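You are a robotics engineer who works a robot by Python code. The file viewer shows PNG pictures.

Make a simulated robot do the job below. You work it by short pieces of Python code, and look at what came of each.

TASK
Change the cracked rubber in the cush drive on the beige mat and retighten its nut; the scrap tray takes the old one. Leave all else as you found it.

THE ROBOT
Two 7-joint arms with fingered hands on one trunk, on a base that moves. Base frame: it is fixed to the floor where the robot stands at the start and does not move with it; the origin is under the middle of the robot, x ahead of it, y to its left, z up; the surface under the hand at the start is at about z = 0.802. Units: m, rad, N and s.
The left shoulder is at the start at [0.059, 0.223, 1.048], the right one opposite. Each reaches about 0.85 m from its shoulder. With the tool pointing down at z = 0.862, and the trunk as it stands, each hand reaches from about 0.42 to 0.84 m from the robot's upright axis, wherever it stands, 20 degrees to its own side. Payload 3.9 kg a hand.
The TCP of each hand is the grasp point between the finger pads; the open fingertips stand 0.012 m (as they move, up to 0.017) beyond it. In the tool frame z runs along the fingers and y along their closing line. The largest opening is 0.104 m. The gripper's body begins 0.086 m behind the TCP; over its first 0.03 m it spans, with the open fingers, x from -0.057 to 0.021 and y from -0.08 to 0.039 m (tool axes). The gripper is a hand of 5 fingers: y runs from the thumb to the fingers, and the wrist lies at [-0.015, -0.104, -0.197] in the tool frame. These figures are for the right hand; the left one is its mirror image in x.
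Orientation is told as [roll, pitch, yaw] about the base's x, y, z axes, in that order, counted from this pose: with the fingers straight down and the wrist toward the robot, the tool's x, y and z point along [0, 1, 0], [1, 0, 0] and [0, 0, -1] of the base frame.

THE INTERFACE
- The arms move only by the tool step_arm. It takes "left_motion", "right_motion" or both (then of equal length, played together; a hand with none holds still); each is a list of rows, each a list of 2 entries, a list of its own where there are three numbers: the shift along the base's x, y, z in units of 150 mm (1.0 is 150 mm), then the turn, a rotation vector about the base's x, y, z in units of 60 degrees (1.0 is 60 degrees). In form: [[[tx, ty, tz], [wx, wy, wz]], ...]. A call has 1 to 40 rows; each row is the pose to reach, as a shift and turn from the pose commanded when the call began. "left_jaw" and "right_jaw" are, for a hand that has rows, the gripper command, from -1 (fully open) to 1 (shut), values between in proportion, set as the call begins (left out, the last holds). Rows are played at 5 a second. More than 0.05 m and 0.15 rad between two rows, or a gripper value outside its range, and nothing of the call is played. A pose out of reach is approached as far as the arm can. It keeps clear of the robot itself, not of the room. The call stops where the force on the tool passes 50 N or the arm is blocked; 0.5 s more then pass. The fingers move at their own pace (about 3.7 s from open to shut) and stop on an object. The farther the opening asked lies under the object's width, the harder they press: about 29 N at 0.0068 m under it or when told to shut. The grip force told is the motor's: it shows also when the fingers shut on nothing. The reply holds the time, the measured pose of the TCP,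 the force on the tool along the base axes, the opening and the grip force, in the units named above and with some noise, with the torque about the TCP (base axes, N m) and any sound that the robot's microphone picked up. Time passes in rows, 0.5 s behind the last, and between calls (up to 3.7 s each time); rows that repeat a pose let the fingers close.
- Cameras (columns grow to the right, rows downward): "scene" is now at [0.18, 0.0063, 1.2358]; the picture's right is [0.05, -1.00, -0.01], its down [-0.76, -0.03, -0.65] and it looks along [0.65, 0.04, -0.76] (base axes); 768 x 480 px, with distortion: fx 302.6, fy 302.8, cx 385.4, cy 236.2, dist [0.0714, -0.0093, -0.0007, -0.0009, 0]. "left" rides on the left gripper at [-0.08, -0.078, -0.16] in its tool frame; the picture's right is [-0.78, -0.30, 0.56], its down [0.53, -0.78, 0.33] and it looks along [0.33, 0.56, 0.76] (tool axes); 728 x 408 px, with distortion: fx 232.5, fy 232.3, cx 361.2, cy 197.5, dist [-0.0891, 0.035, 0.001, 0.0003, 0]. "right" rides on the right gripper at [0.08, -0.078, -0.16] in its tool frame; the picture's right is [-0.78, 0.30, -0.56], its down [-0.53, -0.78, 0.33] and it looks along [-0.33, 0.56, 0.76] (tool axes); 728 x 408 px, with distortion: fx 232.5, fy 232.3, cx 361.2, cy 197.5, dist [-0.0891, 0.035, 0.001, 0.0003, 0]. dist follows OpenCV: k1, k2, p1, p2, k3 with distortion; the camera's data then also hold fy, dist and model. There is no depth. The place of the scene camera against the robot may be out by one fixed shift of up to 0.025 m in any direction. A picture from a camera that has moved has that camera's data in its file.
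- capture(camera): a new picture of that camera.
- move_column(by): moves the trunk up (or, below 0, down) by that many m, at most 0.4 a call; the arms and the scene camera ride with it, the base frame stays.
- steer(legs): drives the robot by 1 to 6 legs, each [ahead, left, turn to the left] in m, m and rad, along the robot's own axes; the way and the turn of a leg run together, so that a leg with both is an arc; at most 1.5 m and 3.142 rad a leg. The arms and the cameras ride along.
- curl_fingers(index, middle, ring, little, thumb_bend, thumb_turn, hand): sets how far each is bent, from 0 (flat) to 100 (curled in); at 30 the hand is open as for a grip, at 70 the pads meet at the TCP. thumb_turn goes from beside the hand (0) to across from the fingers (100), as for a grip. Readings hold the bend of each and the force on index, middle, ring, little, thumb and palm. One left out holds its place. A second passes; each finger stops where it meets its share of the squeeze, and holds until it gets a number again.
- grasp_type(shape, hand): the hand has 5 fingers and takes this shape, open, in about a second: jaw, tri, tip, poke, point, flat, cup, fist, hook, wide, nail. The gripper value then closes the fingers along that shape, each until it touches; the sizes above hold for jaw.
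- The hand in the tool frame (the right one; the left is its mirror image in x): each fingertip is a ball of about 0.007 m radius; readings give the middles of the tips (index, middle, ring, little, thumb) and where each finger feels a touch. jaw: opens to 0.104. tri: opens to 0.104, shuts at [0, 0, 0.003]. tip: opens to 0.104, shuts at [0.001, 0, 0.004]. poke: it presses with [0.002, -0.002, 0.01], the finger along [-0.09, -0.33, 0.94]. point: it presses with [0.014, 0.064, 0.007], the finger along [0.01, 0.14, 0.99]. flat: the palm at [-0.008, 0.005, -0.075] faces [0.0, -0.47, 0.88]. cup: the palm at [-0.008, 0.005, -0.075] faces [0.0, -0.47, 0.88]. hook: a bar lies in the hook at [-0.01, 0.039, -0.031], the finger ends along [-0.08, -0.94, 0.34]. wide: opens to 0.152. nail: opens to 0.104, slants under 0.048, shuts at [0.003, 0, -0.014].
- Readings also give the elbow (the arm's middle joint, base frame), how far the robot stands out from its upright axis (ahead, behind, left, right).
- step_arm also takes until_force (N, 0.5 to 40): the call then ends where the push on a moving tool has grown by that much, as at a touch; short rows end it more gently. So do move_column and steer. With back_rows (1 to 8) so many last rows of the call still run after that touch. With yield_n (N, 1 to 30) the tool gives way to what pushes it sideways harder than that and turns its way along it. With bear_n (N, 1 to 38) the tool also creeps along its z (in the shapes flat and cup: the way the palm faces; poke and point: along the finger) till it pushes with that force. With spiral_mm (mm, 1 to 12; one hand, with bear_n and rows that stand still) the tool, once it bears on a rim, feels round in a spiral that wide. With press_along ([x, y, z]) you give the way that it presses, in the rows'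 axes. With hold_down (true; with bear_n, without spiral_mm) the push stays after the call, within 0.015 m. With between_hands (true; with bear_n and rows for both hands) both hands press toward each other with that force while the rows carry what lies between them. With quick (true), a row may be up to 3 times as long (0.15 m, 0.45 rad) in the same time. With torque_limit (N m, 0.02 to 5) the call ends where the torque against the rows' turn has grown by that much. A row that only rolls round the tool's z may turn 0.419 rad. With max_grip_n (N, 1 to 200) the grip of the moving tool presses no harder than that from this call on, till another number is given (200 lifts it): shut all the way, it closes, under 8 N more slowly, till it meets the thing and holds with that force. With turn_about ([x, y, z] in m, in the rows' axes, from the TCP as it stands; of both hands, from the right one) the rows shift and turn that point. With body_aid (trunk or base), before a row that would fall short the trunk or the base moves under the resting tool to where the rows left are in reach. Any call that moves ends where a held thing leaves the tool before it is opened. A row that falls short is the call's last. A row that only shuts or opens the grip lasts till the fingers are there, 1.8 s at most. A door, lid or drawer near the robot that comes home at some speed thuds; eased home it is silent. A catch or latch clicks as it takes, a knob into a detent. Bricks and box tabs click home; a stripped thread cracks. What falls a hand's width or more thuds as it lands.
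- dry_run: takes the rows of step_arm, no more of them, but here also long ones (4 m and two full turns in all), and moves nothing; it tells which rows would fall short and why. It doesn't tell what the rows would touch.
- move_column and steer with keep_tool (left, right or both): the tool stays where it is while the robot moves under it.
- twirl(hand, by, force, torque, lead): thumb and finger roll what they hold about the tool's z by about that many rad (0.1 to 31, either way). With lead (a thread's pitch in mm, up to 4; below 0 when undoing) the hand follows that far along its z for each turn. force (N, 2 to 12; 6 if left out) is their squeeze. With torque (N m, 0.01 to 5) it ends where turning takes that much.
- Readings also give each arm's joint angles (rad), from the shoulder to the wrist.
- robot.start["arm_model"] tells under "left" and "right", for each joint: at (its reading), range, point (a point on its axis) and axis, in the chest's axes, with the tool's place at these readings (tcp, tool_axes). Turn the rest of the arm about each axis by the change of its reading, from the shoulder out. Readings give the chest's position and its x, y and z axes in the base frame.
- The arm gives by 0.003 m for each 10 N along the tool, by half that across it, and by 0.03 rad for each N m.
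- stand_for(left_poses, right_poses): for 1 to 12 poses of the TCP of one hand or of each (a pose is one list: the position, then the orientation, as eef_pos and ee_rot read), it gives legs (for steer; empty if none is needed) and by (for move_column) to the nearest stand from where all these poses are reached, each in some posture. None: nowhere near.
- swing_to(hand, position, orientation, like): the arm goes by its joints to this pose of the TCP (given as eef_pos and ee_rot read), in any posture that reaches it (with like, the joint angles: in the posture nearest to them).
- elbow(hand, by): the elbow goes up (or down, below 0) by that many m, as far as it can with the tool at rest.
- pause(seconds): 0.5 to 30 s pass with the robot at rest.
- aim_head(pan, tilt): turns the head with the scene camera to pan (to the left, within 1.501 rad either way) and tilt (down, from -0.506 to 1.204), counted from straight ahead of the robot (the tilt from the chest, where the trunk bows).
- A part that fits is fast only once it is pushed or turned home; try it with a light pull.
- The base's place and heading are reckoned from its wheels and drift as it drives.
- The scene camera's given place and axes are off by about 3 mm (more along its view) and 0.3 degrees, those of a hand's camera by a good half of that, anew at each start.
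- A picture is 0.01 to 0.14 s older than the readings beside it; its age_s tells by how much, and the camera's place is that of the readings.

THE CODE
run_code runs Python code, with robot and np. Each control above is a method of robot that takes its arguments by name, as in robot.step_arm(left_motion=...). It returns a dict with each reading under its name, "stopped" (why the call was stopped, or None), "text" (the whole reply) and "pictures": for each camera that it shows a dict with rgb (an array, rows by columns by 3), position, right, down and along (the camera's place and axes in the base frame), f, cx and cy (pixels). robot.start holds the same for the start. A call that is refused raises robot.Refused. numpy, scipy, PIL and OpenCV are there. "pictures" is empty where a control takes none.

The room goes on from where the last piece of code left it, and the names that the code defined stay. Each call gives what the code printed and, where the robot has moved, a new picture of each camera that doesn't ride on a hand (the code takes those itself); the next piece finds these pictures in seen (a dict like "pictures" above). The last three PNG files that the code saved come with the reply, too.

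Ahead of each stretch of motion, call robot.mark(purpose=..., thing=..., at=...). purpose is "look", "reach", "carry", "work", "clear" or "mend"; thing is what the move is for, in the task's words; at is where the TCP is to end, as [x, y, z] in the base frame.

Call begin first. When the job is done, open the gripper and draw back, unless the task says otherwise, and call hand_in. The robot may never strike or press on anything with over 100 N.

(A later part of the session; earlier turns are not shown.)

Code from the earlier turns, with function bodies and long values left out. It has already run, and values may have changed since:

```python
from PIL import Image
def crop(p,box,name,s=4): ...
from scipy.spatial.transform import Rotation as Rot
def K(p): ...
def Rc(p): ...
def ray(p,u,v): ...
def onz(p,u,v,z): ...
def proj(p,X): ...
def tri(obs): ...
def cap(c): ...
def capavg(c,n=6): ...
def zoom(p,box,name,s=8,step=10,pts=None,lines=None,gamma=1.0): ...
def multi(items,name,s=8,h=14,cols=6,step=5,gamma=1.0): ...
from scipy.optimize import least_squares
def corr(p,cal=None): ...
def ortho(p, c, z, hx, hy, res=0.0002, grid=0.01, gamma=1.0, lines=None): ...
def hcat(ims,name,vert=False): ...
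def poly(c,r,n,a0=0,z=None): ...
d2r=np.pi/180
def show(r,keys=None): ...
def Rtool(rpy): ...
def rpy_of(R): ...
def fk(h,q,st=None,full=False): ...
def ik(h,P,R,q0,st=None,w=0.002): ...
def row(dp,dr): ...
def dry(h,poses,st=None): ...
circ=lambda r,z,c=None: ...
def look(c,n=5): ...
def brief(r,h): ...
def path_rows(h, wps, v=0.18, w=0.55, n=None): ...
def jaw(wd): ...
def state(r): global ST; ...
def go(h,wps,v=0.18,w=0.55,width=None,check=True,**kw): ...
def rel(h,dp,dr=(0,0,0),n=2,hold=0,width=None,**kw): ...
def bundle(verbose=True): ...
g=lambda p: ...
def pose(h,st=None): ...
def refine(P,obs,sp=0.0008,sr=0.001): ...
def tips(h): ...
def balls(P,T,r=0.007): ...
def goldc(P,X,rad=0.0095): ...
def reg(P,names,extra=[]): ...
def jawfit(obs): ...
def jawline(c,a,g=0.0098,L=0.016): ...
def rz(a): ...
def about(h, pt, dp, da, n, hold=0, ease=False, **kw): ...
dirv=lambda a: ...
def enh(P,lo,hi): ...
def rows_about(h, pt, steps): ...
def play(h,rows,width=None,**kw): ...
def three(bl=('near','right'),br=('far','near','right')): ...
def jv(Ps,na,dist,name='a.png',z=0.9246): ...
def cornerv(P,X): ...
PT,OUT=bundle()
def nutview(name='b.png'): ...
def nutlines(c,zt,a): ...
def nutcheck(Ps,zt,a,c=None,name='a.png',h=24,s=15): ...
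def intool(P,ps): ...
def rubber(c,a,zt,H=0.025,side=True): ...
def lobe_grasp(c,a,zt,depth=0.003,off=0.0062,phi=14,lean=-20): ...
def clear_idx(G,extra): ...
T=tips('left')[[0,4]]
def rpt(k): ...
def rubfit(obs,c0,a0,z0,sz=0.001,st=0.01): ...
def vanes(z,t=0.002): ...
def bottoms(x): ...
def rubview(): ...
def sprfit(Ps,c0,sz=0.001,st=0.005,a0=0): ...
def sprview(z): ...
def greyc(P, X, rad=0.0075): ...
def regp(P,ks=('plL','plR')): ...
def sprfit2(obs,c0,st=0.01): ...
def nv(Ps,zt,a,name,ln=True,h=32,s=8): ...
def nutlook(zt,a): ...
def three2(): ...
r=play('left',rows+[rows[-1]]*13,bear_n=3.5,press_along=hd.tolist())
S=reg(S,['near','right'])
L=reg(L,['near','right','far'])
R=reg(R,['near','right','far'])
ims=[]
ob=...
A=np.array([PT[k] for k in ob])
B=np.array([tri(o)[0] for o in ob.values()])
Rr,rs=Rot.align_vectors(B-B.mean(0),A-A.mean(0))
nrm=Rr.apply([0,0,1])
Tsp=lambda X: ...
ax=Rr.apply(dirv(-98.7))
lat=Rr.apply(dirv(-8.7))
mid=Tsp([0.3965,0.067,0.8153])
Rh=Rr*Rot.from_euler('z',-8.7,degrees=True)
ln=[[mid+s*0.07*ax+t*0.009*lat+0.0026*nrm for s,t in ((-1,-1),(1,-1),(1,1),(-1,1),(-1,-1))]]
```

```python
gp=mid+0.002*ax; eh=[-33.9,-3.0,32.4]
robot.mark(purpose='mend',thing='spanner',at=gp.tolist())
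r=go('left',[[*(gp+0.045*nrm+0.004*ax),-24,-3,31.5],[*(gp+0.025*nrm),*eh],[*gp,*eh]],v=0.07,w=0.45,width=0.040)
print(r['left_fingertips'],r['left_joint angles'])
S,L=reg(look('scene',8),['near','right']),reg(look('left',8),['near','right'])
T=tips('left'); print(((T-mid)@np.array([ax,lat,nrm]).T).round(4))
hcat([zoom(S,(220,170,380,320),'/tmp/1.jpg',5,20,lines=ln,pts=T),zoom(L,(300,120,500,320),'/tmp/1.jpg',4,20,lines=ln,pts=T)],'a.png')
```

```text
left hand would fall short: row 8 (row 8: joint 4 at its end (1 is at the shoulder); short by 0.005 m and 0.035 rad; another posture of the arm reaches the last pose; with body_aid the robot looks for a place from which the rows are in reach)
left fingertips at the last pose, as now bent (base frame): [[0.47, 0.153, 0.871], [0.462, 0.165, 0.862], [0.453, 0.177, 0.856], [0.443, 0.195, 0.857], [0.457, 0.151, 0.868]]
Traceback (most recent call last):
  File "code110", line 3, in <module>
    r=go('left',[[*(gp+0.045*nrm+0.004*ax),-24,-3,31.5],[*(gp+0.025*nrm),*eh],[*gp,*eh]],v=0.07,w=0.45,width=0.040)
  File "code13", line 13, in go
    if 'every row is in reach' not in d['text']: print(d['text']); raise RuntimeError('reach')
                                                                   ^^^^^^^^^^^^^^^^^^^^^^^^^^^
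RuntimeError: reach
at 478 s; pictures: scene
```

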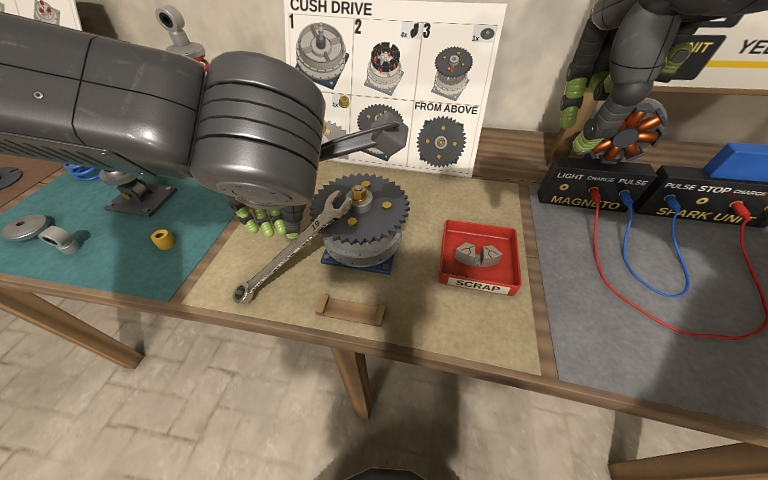

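```python
robot.mark(purpose='mend',thing='spanner',at=gp.tolist())
r=go('left',[[*(gp+[-0.002,0.003,0.042]),-16,-3,31.5],[*(gp+[-0.001,0.003,0.024]),-27,-3,32],[*gp,*eh]],v=0.06,w=0.35,width=0.040)
print(r['left_fingertips'],r['left_joint angles'])
S,L=reg(look('scene',8),['near','right']),reg(look('left',8),['near','right'])
T=tips('left'); print(((T-mid)@np.array([ax,lat,nrm]).T).round(4))
hcat([zoom(S,(220,170,380,320),'/tmp/1.jpg',5,20,lines=ln,pts=T),zoom(L,(300,120,500,320),'/tmp/1.jpg',4,20,lines=ln,pts=T)],'a.png')
```

```text
t 480.9 left pos [0.4605, 0.1562, 0.8713] rot [-33.86, -2.69, 32.37] F [-0.2, 0.3, 0.1] M [0.03, -0.02, 0.01] w 0.0394 g 0.0 ff [0.1, 0.0, 0.0, 0.1, 0.1, 0.0] stop None
    {"left joints allow a turn about the tool's z of": [6.283, -0.873]}
[[-0.0059, 0.0268, 0.0038], [0.0113, 0.0266, 0.0043], [0.0282, 0.0277, 0.0005], [0.0428, 0.0296, -0.0114], [0.0007, -0.0282, 0.0033]] [1.95, 1.012, -1.911, 2.485, 0.6, -1.333, 2.421]
[array([352.4, 221.4]), array([386.7, 205.1])]
refine [ 0.0001 -0.0003 -0.     -0.0003 -0.0001 -0.0001] [ 0.2  0.1 -0.2 -0.2]
[array([492.3, 212.8]), array([551.5, 186.9])]
refine [ 0.0016  0.0003  0.0005  0.0001 -0.0006  0.0009] [ 0.3  0.1 -0.3 -0.3]
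[[ 0.0079  0.0254 -0.0032]
 [-0.0093  0.0252 -0.0036]
 [-0.0262  0.0263  0.0001]
 [-0.0408  0.0283  0.012 ]
 [ 0.0015 -0.0296 -0.0018]]
at 481 s; pictures: scene, a.png
```

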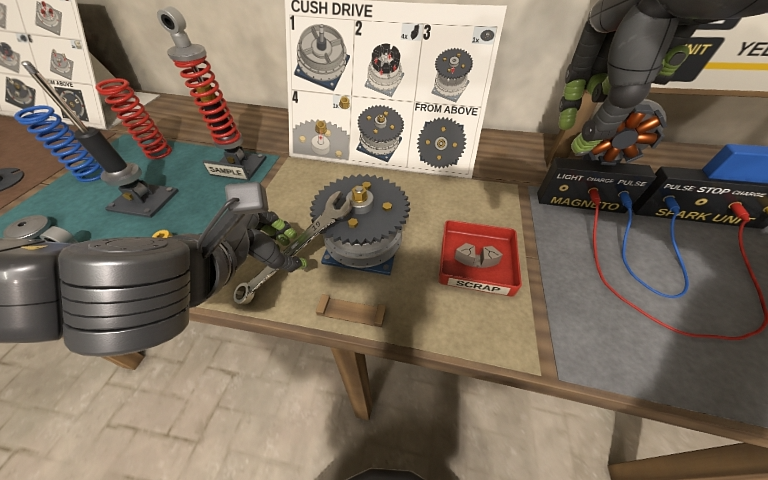

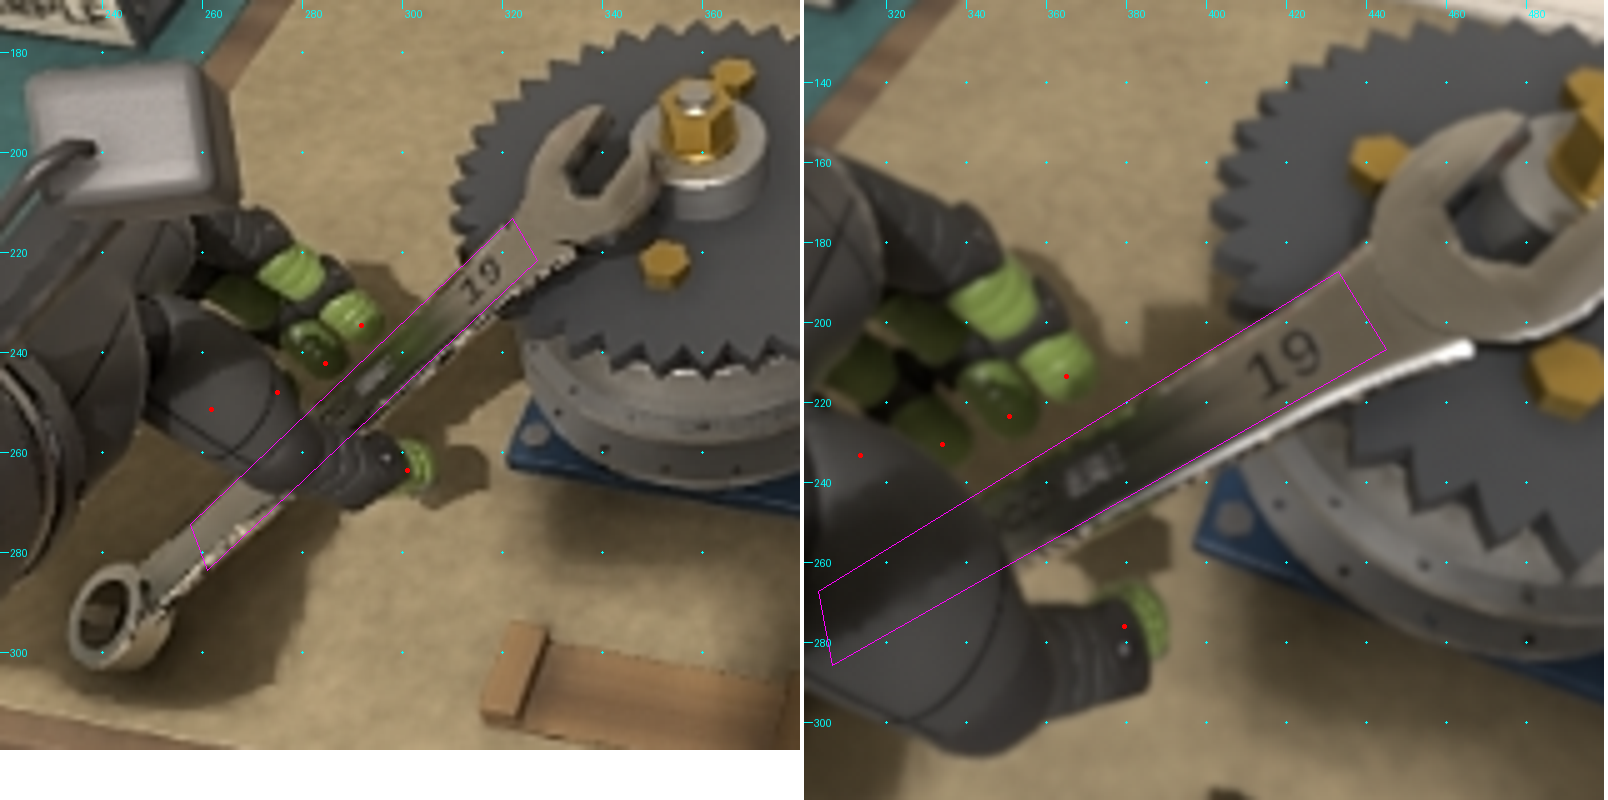

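```python
rw=row(0.0015*lat,[0,0,0])
r=play('left',[rw]*7,width=0.009); print(r['left_fingertips'],r['left_bend'])
S,L=reg(look('scene',8),['near','right']),reg(look('left',8),['near','right'])
T=tips('left'); print(((T-mid)@np.array([ax,lat,nrm]).T).round(4))
hcat([zoom(S,(220,170,380,320),'/tmp/1.jpg',5,20,lines=ln,pts=T),zoom(L,(300,120,500,320),'/tmp/1.jpg',4,20,lines=ln,pts=T)],'a.png')
```

```text
t 482.8 left pos [0.461, 0.1573, 0.8711] rot [-33.86, -2.69, 32.37] F [0.5, -0.1, -0.4] M [0.0, 0.04, -0.02] w 0.0057 g 4.0 ff [0.0, 0.0, 0.1, 0.0, 0.2, 0.0] stop None
    {'left_mean force': [0.12, -0.2, -0.13], 'right_mean force': [-0.09, 0.01, -0.38], "left joints allow a turn about the tool's z of": [6.283, -0.873]}
[[-0.0055, 0.0091, 0.0039], [0.0106, 0.0071, 0.0022], [0.0271, 0.0091, -0.0007], [0.0424, 0.0101, -0.0116], [0.0007, -0.0006, -0.0011]] [69.0, 71.0, 70.0, 69.0, 73.0, 100.0]
[array([352.2, 221.4]), array([386.6, 205.2])]
refine [ 0.0001 -0.0005 -0.0001 -0.0004 -0.0001 -0.0002] [ 0.3  0.2 -0.2 -0.2]
[array([493.9, 213.4]), array([553.6, 187.8])]
refine [ 0.0012 -0.0001  0.0002 -0.0001 -0.0005  0.0012] [ 0.5  0.4 -0.5 -0.5]
[[ 0.0068  0.0092 -0.0033]
 [-0.0093  0.0072 -0.0015]
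 [-0.0258  0.0092  0.0013]
 [-0.0411  0.0103  0.0122]
 [ 0.0007 -0.0004  0.0019]]
at 483 s; pictures: scene, a.png
```

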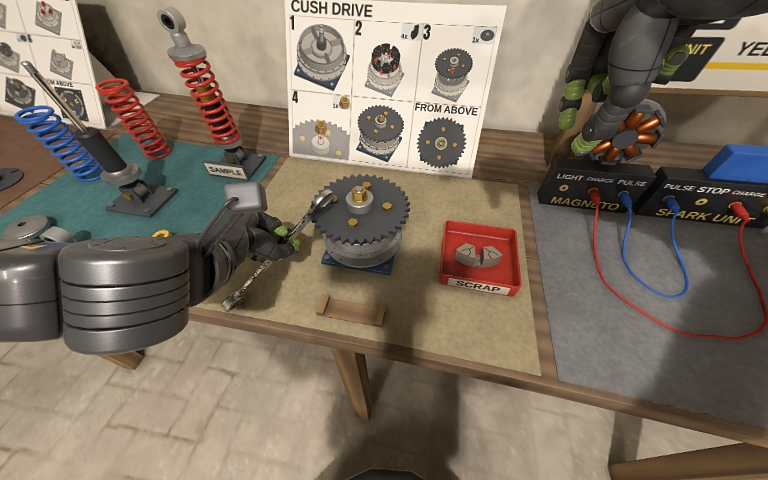

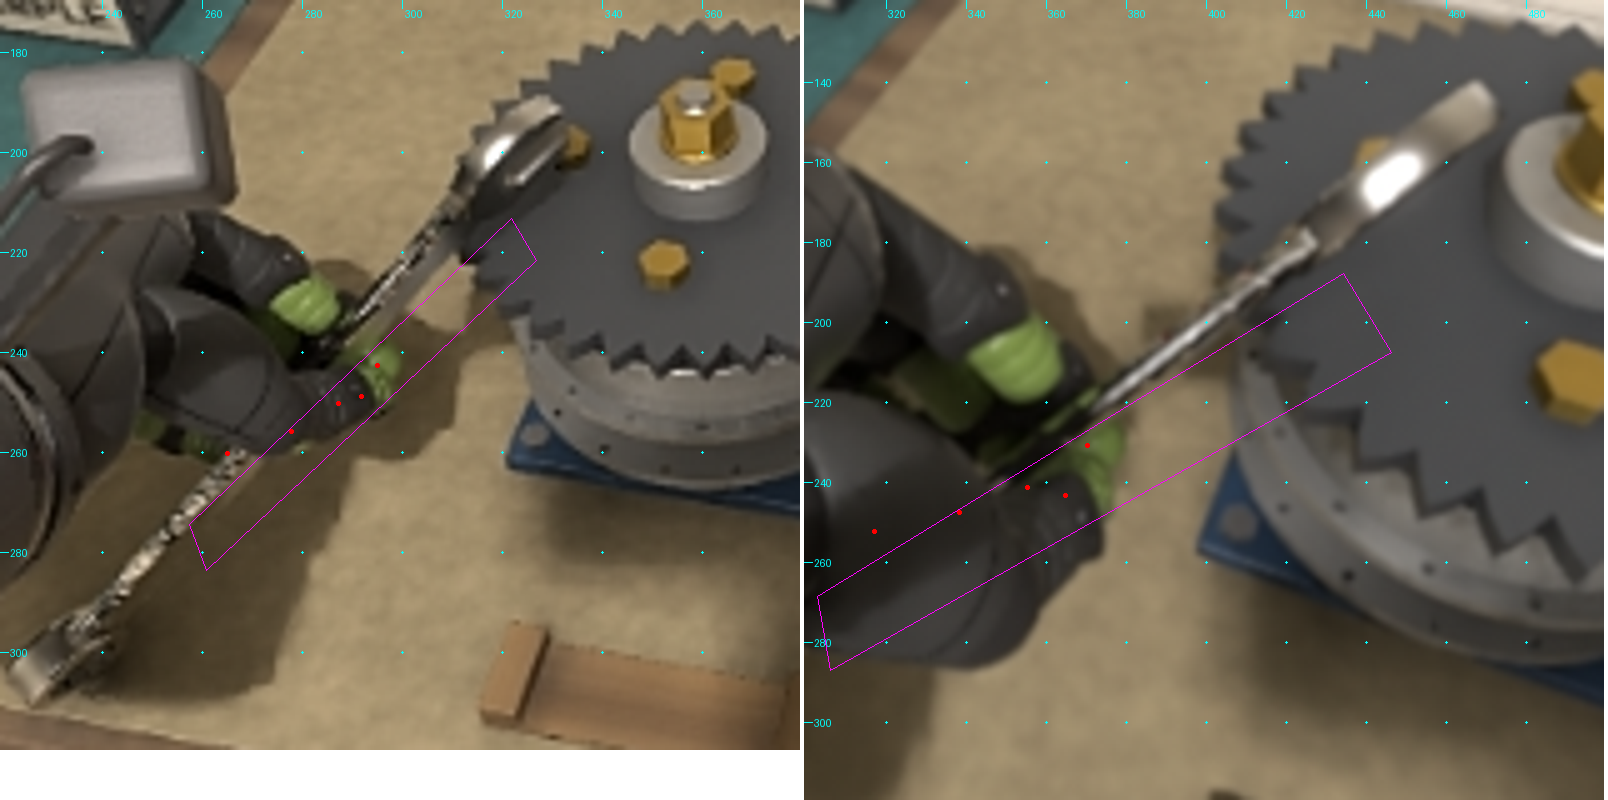

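```python
S,L,R=look('scene',8),look('left',8),look('right',8)
hcat([zoom(S,(200,170,380,330),'/tmp/1.jpg',5,20),zoom(L,(280,120,500,320),'/tmp/1.jpg',4,20)],'a.png')
r=robot.pause(seconds=0.6); state(r); brief(r,'left'); print(r['left_fingertips'],r['left_bend'])
S,L,R=look('scene',8),look('left',8),look('right',8)
hcat([zoom(S,(200,170,380,330),'/tmp/1.jpg',5,20),zoom(L,(280,120,500,320),'/tmp/1.jpg',4,20)],'b.png')
zoom(R,(0,40,260,240),'c.png',4,20)
```

```text
t 483.4 left pos [0.4609, 0.1573, 0.8715] rot [-33.86, -2.69, 32.37] F [-0.7, 1.1, -0.2] M [0.0, 0.0, 0.01] w 0.0025 g 1.2 ff [0.4, 0.1, 0.0, 0.0, 0.2, 0.0] stop None
    {'left_mean force': [0.16, -0.1, 0.17], 'left_touch': [[-0.0069, 0.0053, -0.0034], None, None, None, None], 'right_mean force': [0.06, 0.05, -0.36]}
[[-0.0064, 0.0082, 0.0042], [0.0114, 0.007, 0.0027], [0.0275, 0.01, -0.0006], [0.0424, 0.0101, -0.0116], [0.0003, -0.0083, 0.0023]] [69.0, 70.0, 68.0, 69.0, 69.0, 100.0]
at 483 s; pictures: scene, a.png, b.png, c.png
```

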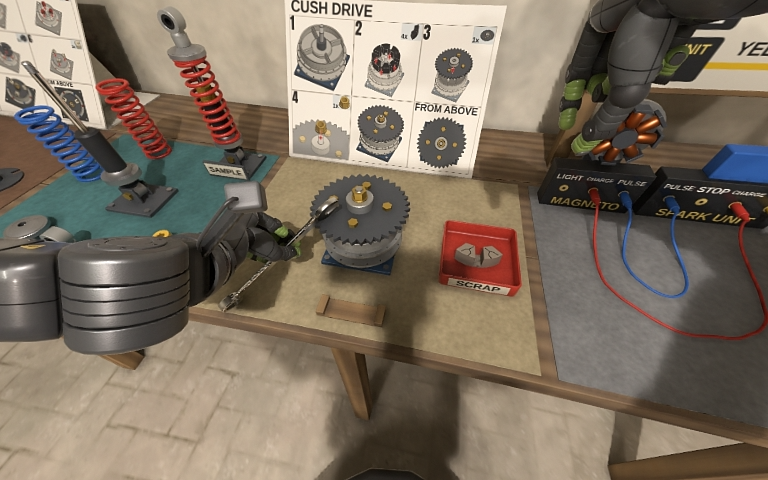

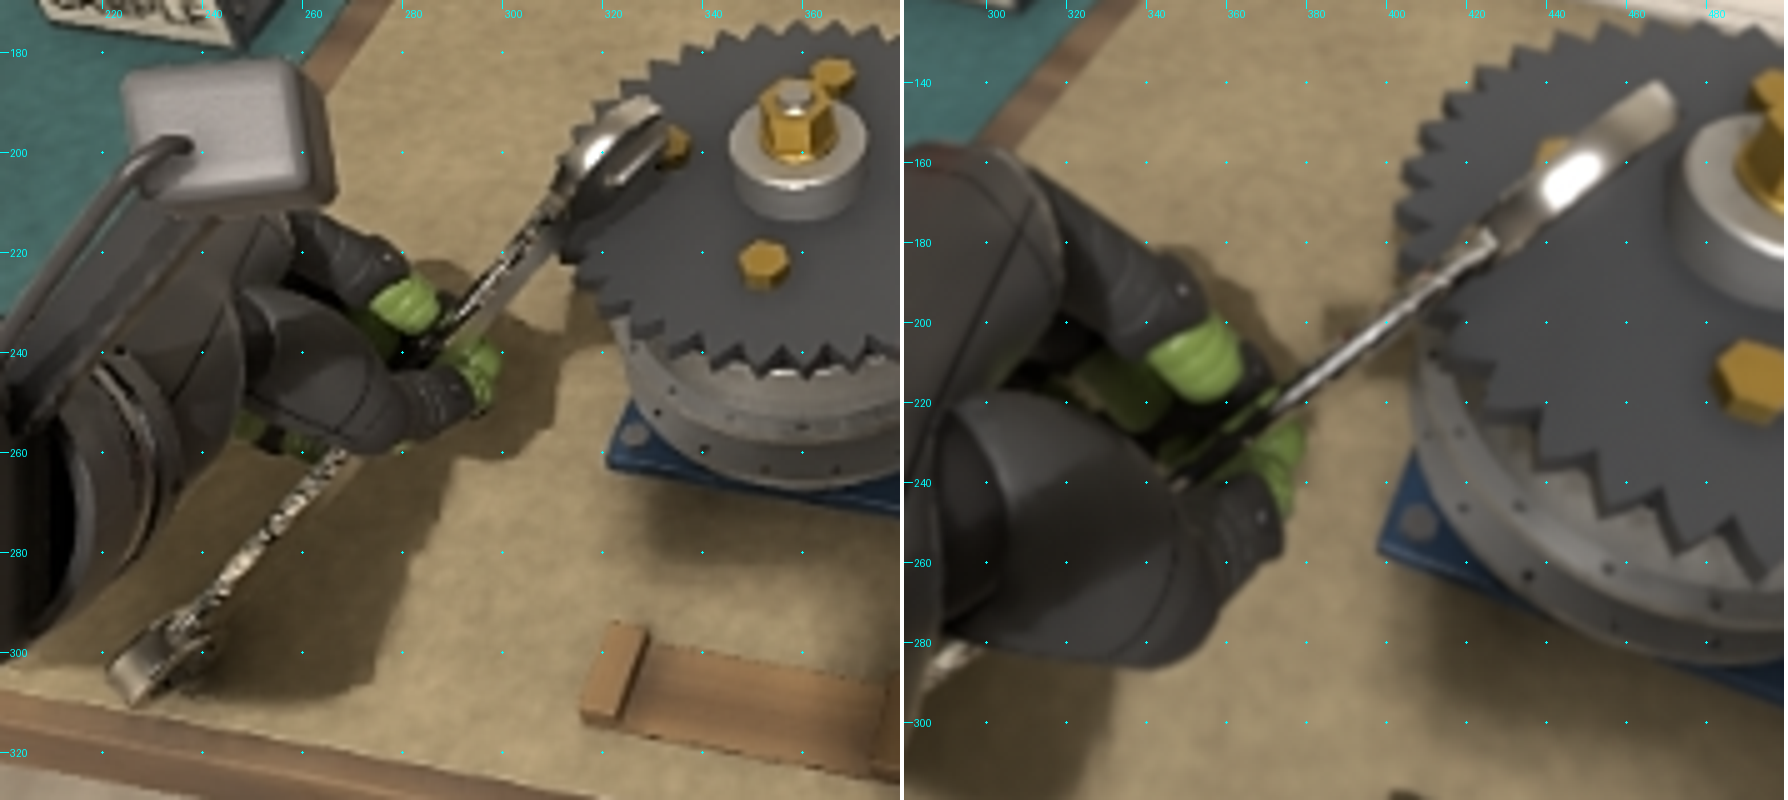

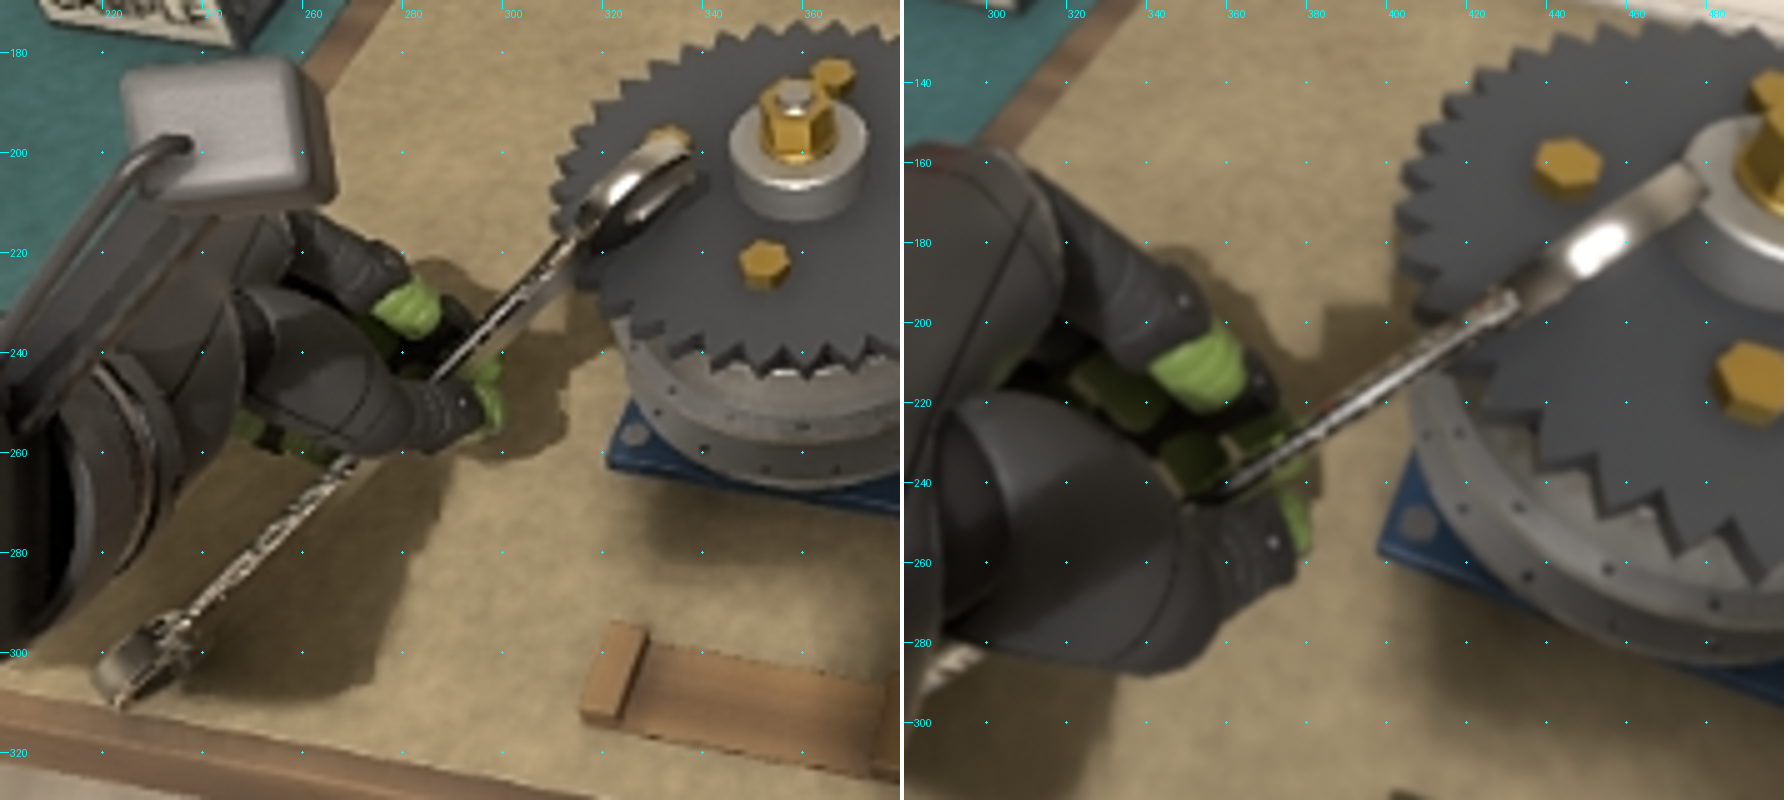

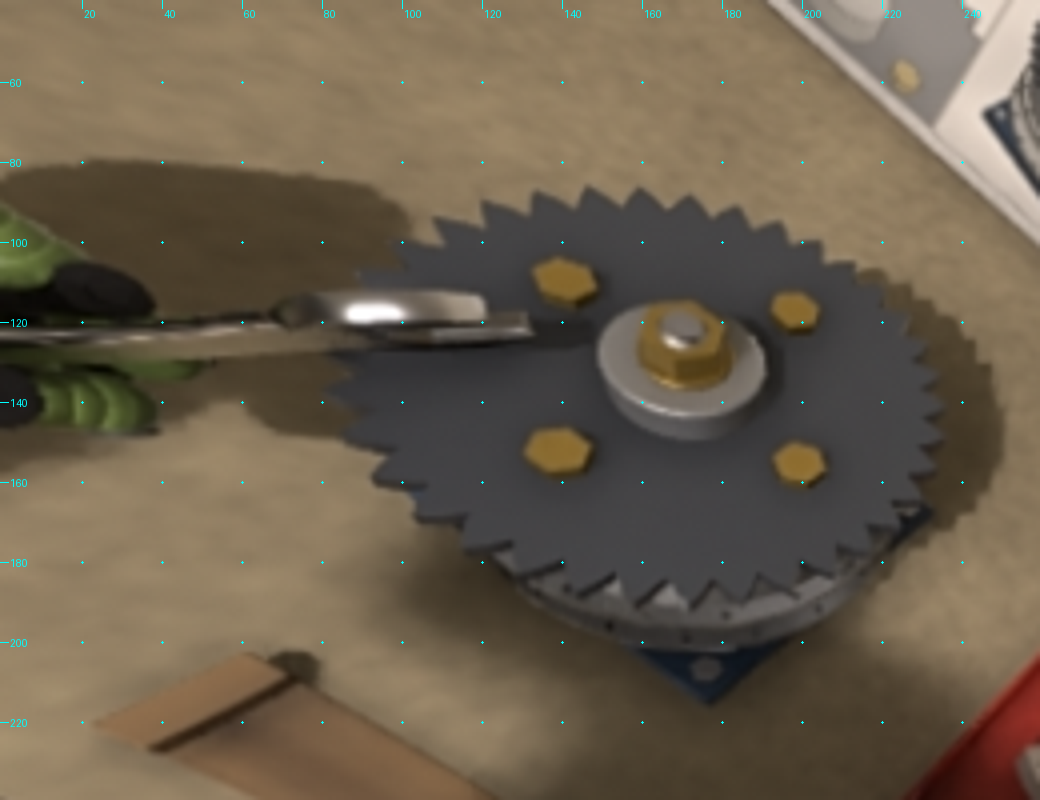

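```python
S=reg(look('scene',12),['near','right']);L=reg(look('left',12),['near','right','left']);R=reg(look('right',12),['near','right','far','left'])
ims=[]
for P,h,(u,v) in ((S,20,(324,210)),(L,32,(452,184)),(R,36,(98,120))):
    ims.append(zoom(P,(u-h,v-h,u+h,v+h),'/tmp/1.jpg',int(324/h),5,gamma=0.7))
hcat(ims,'a.png')
hcat([zoom(S,(208,280,252,324),'/tmp/1.jpg',14,5,gamma=0.7),zoom(L,(240,260,330,340),'/tmp/1.jpg',8,10,gamma=0.7)],'b.png')
```

```text
[array([352.3, 221.4]), array([386.7, 205.2])]
refine [ 0.0001 -0.0004 -0.0001 -0.0004 -0.0001 -0.0001] [ 0.3  0.2 -0.2 -0.2]
[array([493.7, 213.8]), array([553.2, 188.1]), array([445.7, 160.1])]
refine [ 0.0009  0.0001  0.0004 -0.0007 -0.0001  0.0017] [ 0.6  0.  -0.3 -0.6 -0.4  0.5]
[array([138.9, 152. ]), array([199.3, 155.3]), array([198.3, 116.9]), array([140.6, 109.3])]
refine [ 0.0009  0.0004  0.0007  0.0003 -0.0012  0.0015] [ 0.5  0.3  0.5 -0.4 -0.4 -0.5 -0.6  0.3]
at 483 s; pictures: a.png, b.png
```

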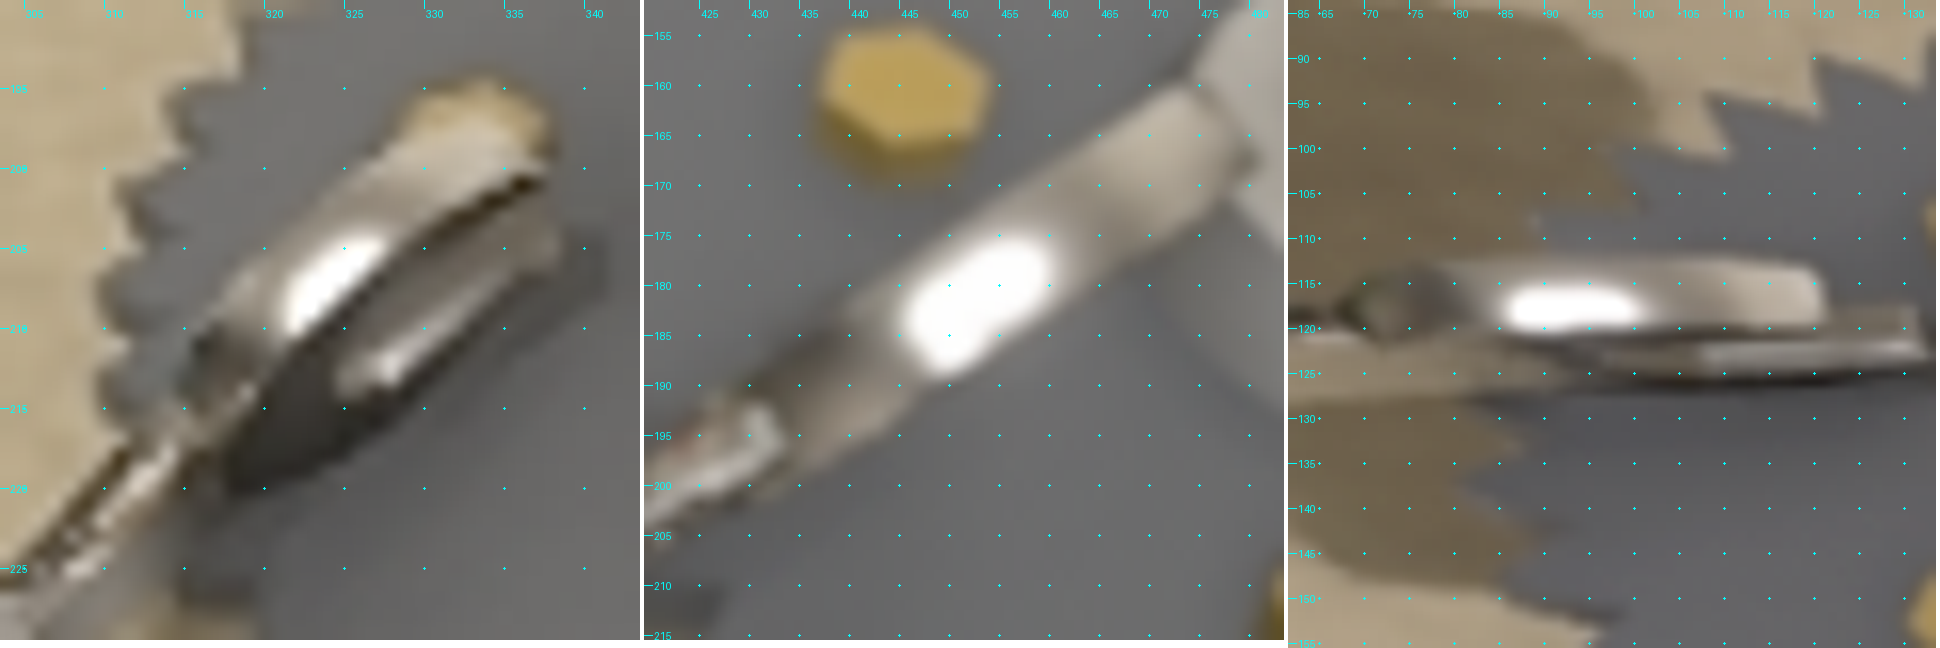

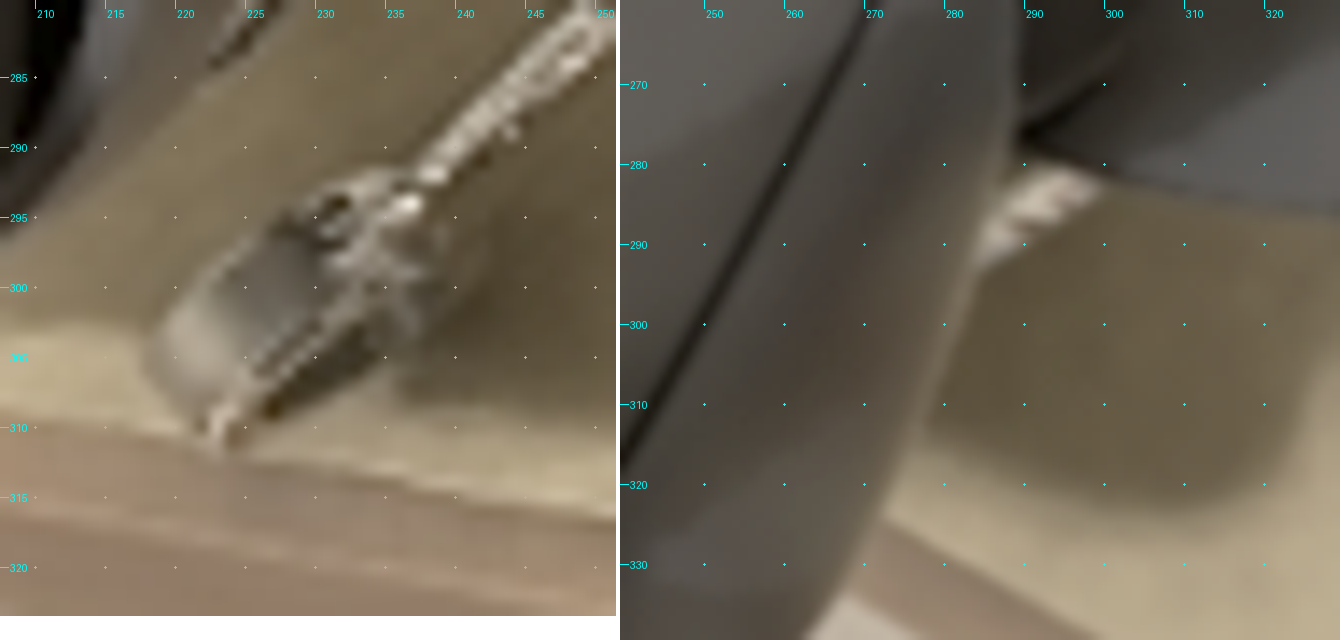

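```python
a0_=dirv(-98.7); l0_=dirv(-8.7); ez=np.array([0,0,1.]); mid0=np.array([0.3965,0.067,0.8153])
cJ0=(np.array(PT['jaw1'])+PT['jaw2'])/2+0.0056*dirv(-83.5)
ringc=np.array(PT['ring'])-[0,0,0.006]
def spmodel():
    Ls=[]
    for dz in (0,-0.0085):
        c_=cJ0+[0,0,dz]; Ls.append(jawline(c_,-83.5*d2r,g=0.0096))
        Ls.append([c_-0.002*dirv(-83.5)+0.0205*dirv(t) for t in np.linspace(-83.5+30,-83.5+330,20)])
    for dz in (0.0026,-0.0026): Ls.append([mid0+s*a0_+t*0.0088*l0_+dz*ez for s,t in ((-0.088,-1),(0.075,-1),(0.075,1),(-0.088,1),(-0.088,-1))])
    for dz in (0.006,-0.006): Ls.append([ringc+0.0145*dirv(t)+dz*ez for t in np.linspace(0,360,20)])
    return Ls
def spfit(obs,x0,extra=None):
    def f(x):
        Rr=Rot.from_rotvec(x[3:]); T=lambda X:Rr.apply(np.array(X)-mid0)+x[:3]
        e=[proj(P,T(X))[0]-[u,v] for X,P,u,v in obs]
        return np.r_[np.concatenate(e),extra(T) if extra else []]
    s=least_squares(f,x0,x_scale=[.001]*3+[.01]*3); x=s.x; Rr=Rot.from_rotvec(x[3:])
    ax=Rr.apply(a0_); print('mid',x[:3].round(4),'heading',np.arctan2(ax[1],ax[0])/d2r,'slope',np.arcsin(ax[2])/d2r,'normal',Rr.apply(ez).round(3),s.fun.round(1))
    return x
def splines(x): return [Rot.from_rotvec(x[3:]).apply(np.array(l_)-mid0)+x[:3] for l_ in spmodel()]
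j4=np.array(PT['jaw4']); j3=np.array(PT['jaw3']); dn=np.array([0,0,-0.0085])
obs=[(j4,S,334.0,196.3),(j4,L,473.3,159.6),(j4,R,120.3,113.2),(j4+dn,S,337.8,200.3),(j4+dn,L,479,168),(j4+dn,R,121.3,120),(j3+dn,S,338.6,205.6),(j3+dn,R,132.6,123.5),(j3,R,131.5,117.5),(ringc,S,227.8,301.5)]
x0=np.r_[mid+0.01*nrm,(Rot.from_rotvec(-100*d2r*ax)*Rr).as_rotvec()]
xs=spfit(obs,x0,lambda T:[(T(ringc)[2]-0.817)/0.002])
Re=Rot.from_rotvec(xs[3:]); p,e=pose('left'); Rt=Rtool(e)
print('in tool: mid',(Rt.T@(xs[:3]-p)).round(4),'axis',(Rt.T@Re.apply(a0_)).round(3),'normal',(Rt.T@Re.apply(ez)).round(3))
print('ring',Re.apply(ringc-mid0)+xs[:3],'head',Re.apply(cJ0+dn/2-mid0)+xs[:3])
hcat([zoom(S,(200,170,380,330),'/tmp/1.jpg',5,20,lines=splines(xs)),zoom(L,(280,120,500,320),'/tmp/1.jpg',4,20,lines=splines(xs))],'a.png'); zoom(R,(0,80,200,180),'b.png',6,20,lines=splines(xs))
```

```text
mid [0.4472 0.171  0.8714] heading -54.42892952470323 slope 30.622249821337206 normal [0.618 0.701 0.355] [-0.4  0.1 -1.5 -1.  -0.2 -0.6 -0.3  0.4  0.7  0.7  1.4  0.7  0.5 -0.2
 -0.2  1.3 -1.4 -0.2  1.5 -0.7  1.8]
in tool: mid [ 0.0157 -0.0033 -0.0112] axis [-0.996  0.072  0.058] normal [ 0.042  0.913 -0.405]
ring [0.39828208 0.24517349 0.82052124] head [0.49764896 0.1024433  0.92150339]
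at 483 s; pictures: a.png, b.png
```

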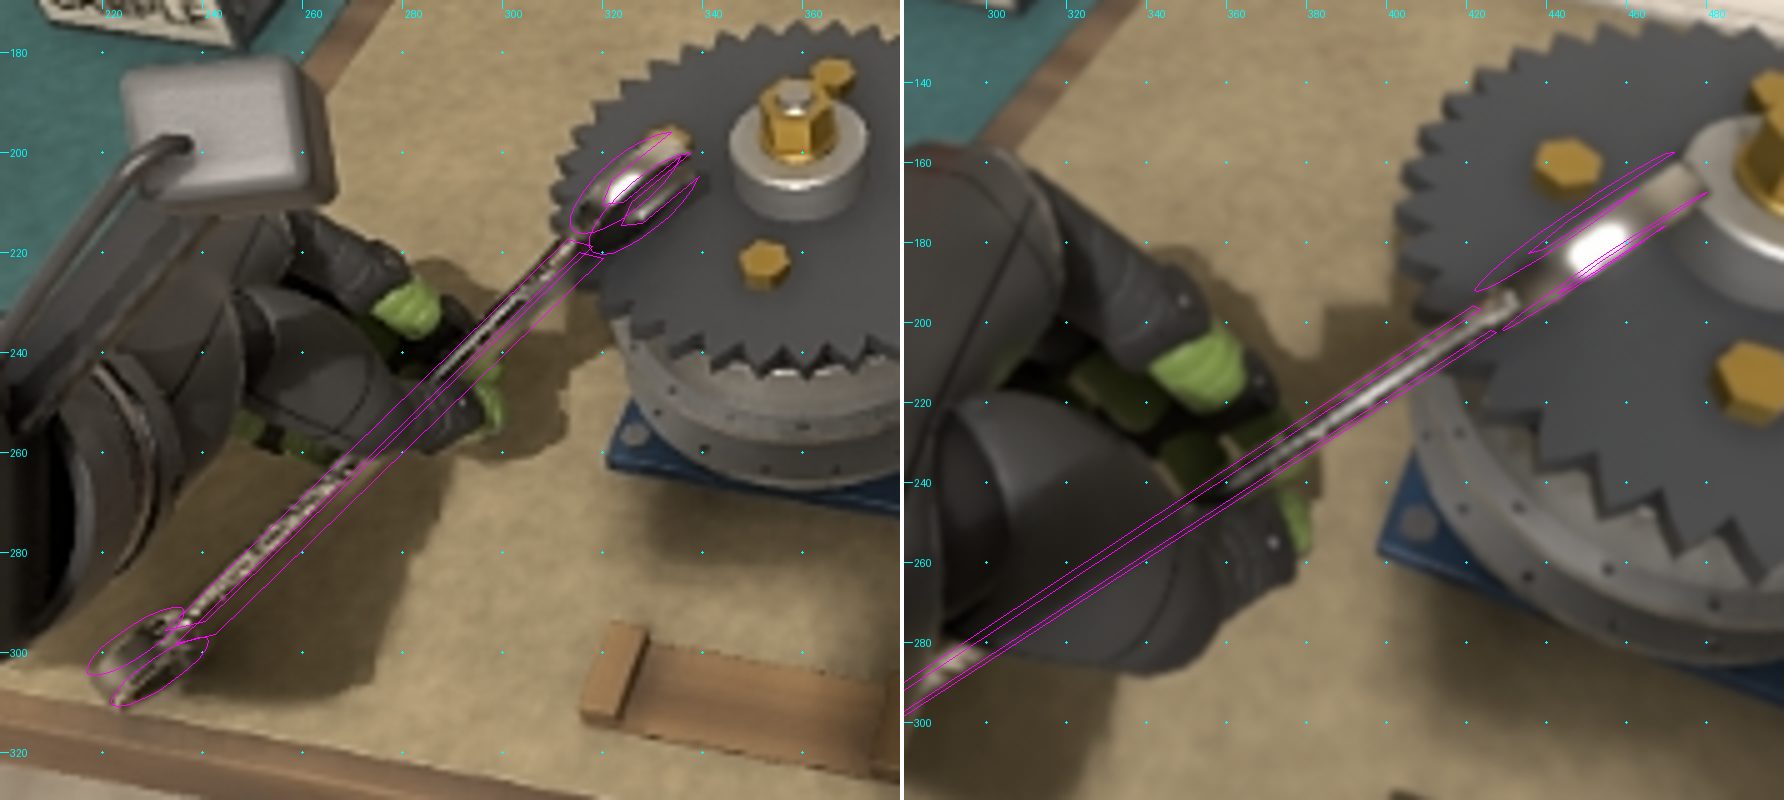

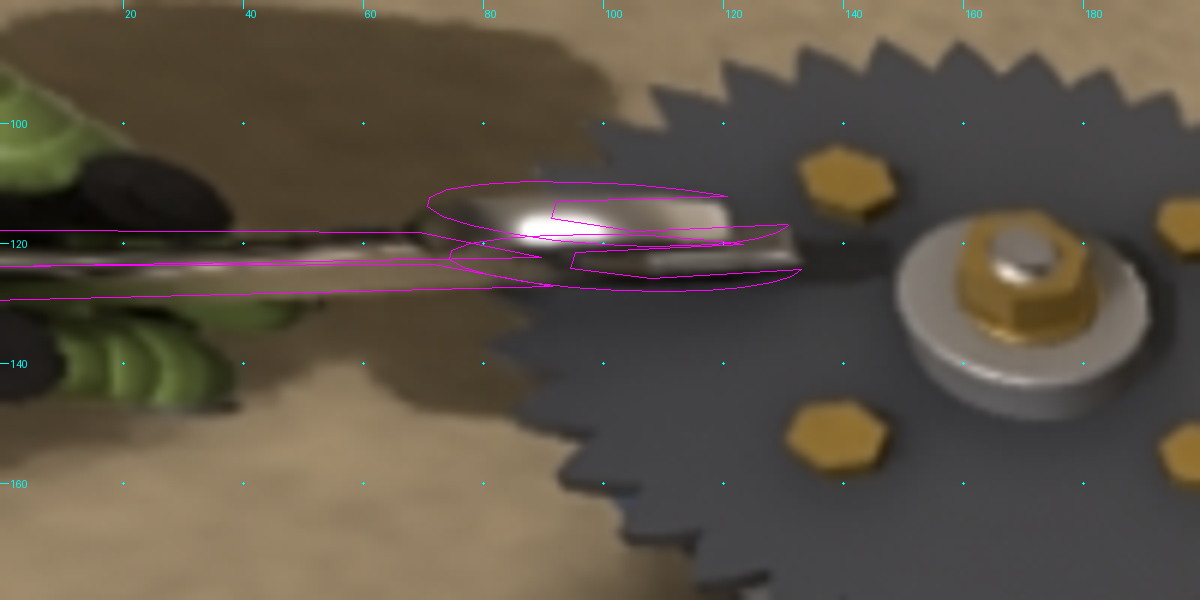

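```python
robot.mark(purpose='mend',thing='spanner',at=(pose('left')[0]-0.009*lat).tolist())
rows=[row(-0.009*lat*s,[0,0,0]) for s in (0,0,0.1,0.25,0.45,0.65,0.85,1,1)]
r=play('left',rows,width=0.044); print(r['left_fingertips'],r['left_bend'])
S=reg(look('scene',12),['near','right']);L=reg(look('left',12),['near','right']);R=reg(look('right',12),['near','right','far'])
hcat([zoom(S,(200,170,380,330),'/tmp/1.jpg',5,20),zoom(L,(280,120,500,320),'/tmp/1.jpg',4,20)],'a.png'); zoom(R,(0,80,200,180),'b.png',6,20)
```

```text
t 485.9 left pos [0.4542, 0.1513, 0.8705] rot [-33.86, -2.69, 32.37] F [0.6, -0.8, 0.5] M [0.01, -0.02, 0.01] w 0.044 g 0.1 ff [0.0, 0.1, 0.1, 0.0, 0.0, 0.1] stop None
    {"left joints allow a turn about the tool's z of": [0.0, -0.873]}
[[-0.0054, 0.0286, 0.0041], [0.0109, 0.0291, 0.0039], [0.0274, 0.0296, 0.0009], [0.0424, 0.0315, -0.0122], [-0.0001, -0.0298, 0.0026]] [53.0, 53.0, 53.0, 53.0, 53.0, 100.0]
[array([352.3, 221.3]), array([386.7, 205.2])]
refine [ 0.0001 -0.0004 -0.0001 -0.0004 -0.0001 -0.0001] [ 0.3  0.2 -0.2 -0.2]
[array([486.5, 203.6]), array([545.4, 179.6])]
refine [ 0.0012 -0.0003  0.0005 -0.0003 -0.0006  0.0012] [ 0.5  0.4 -0.5 -0.6]
[array([138.8, 151.9]), array([199.3, 155.3]), array([198.4, 116.9])]
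refine [ 0.0011  0.0004  0.0005  0.0003 -0.0013  0.0011] [ 0.3  0.6  0.3 -0.3 -0.7 -0.5]
at 486 s; pictures: scene, a.png, b.png
```

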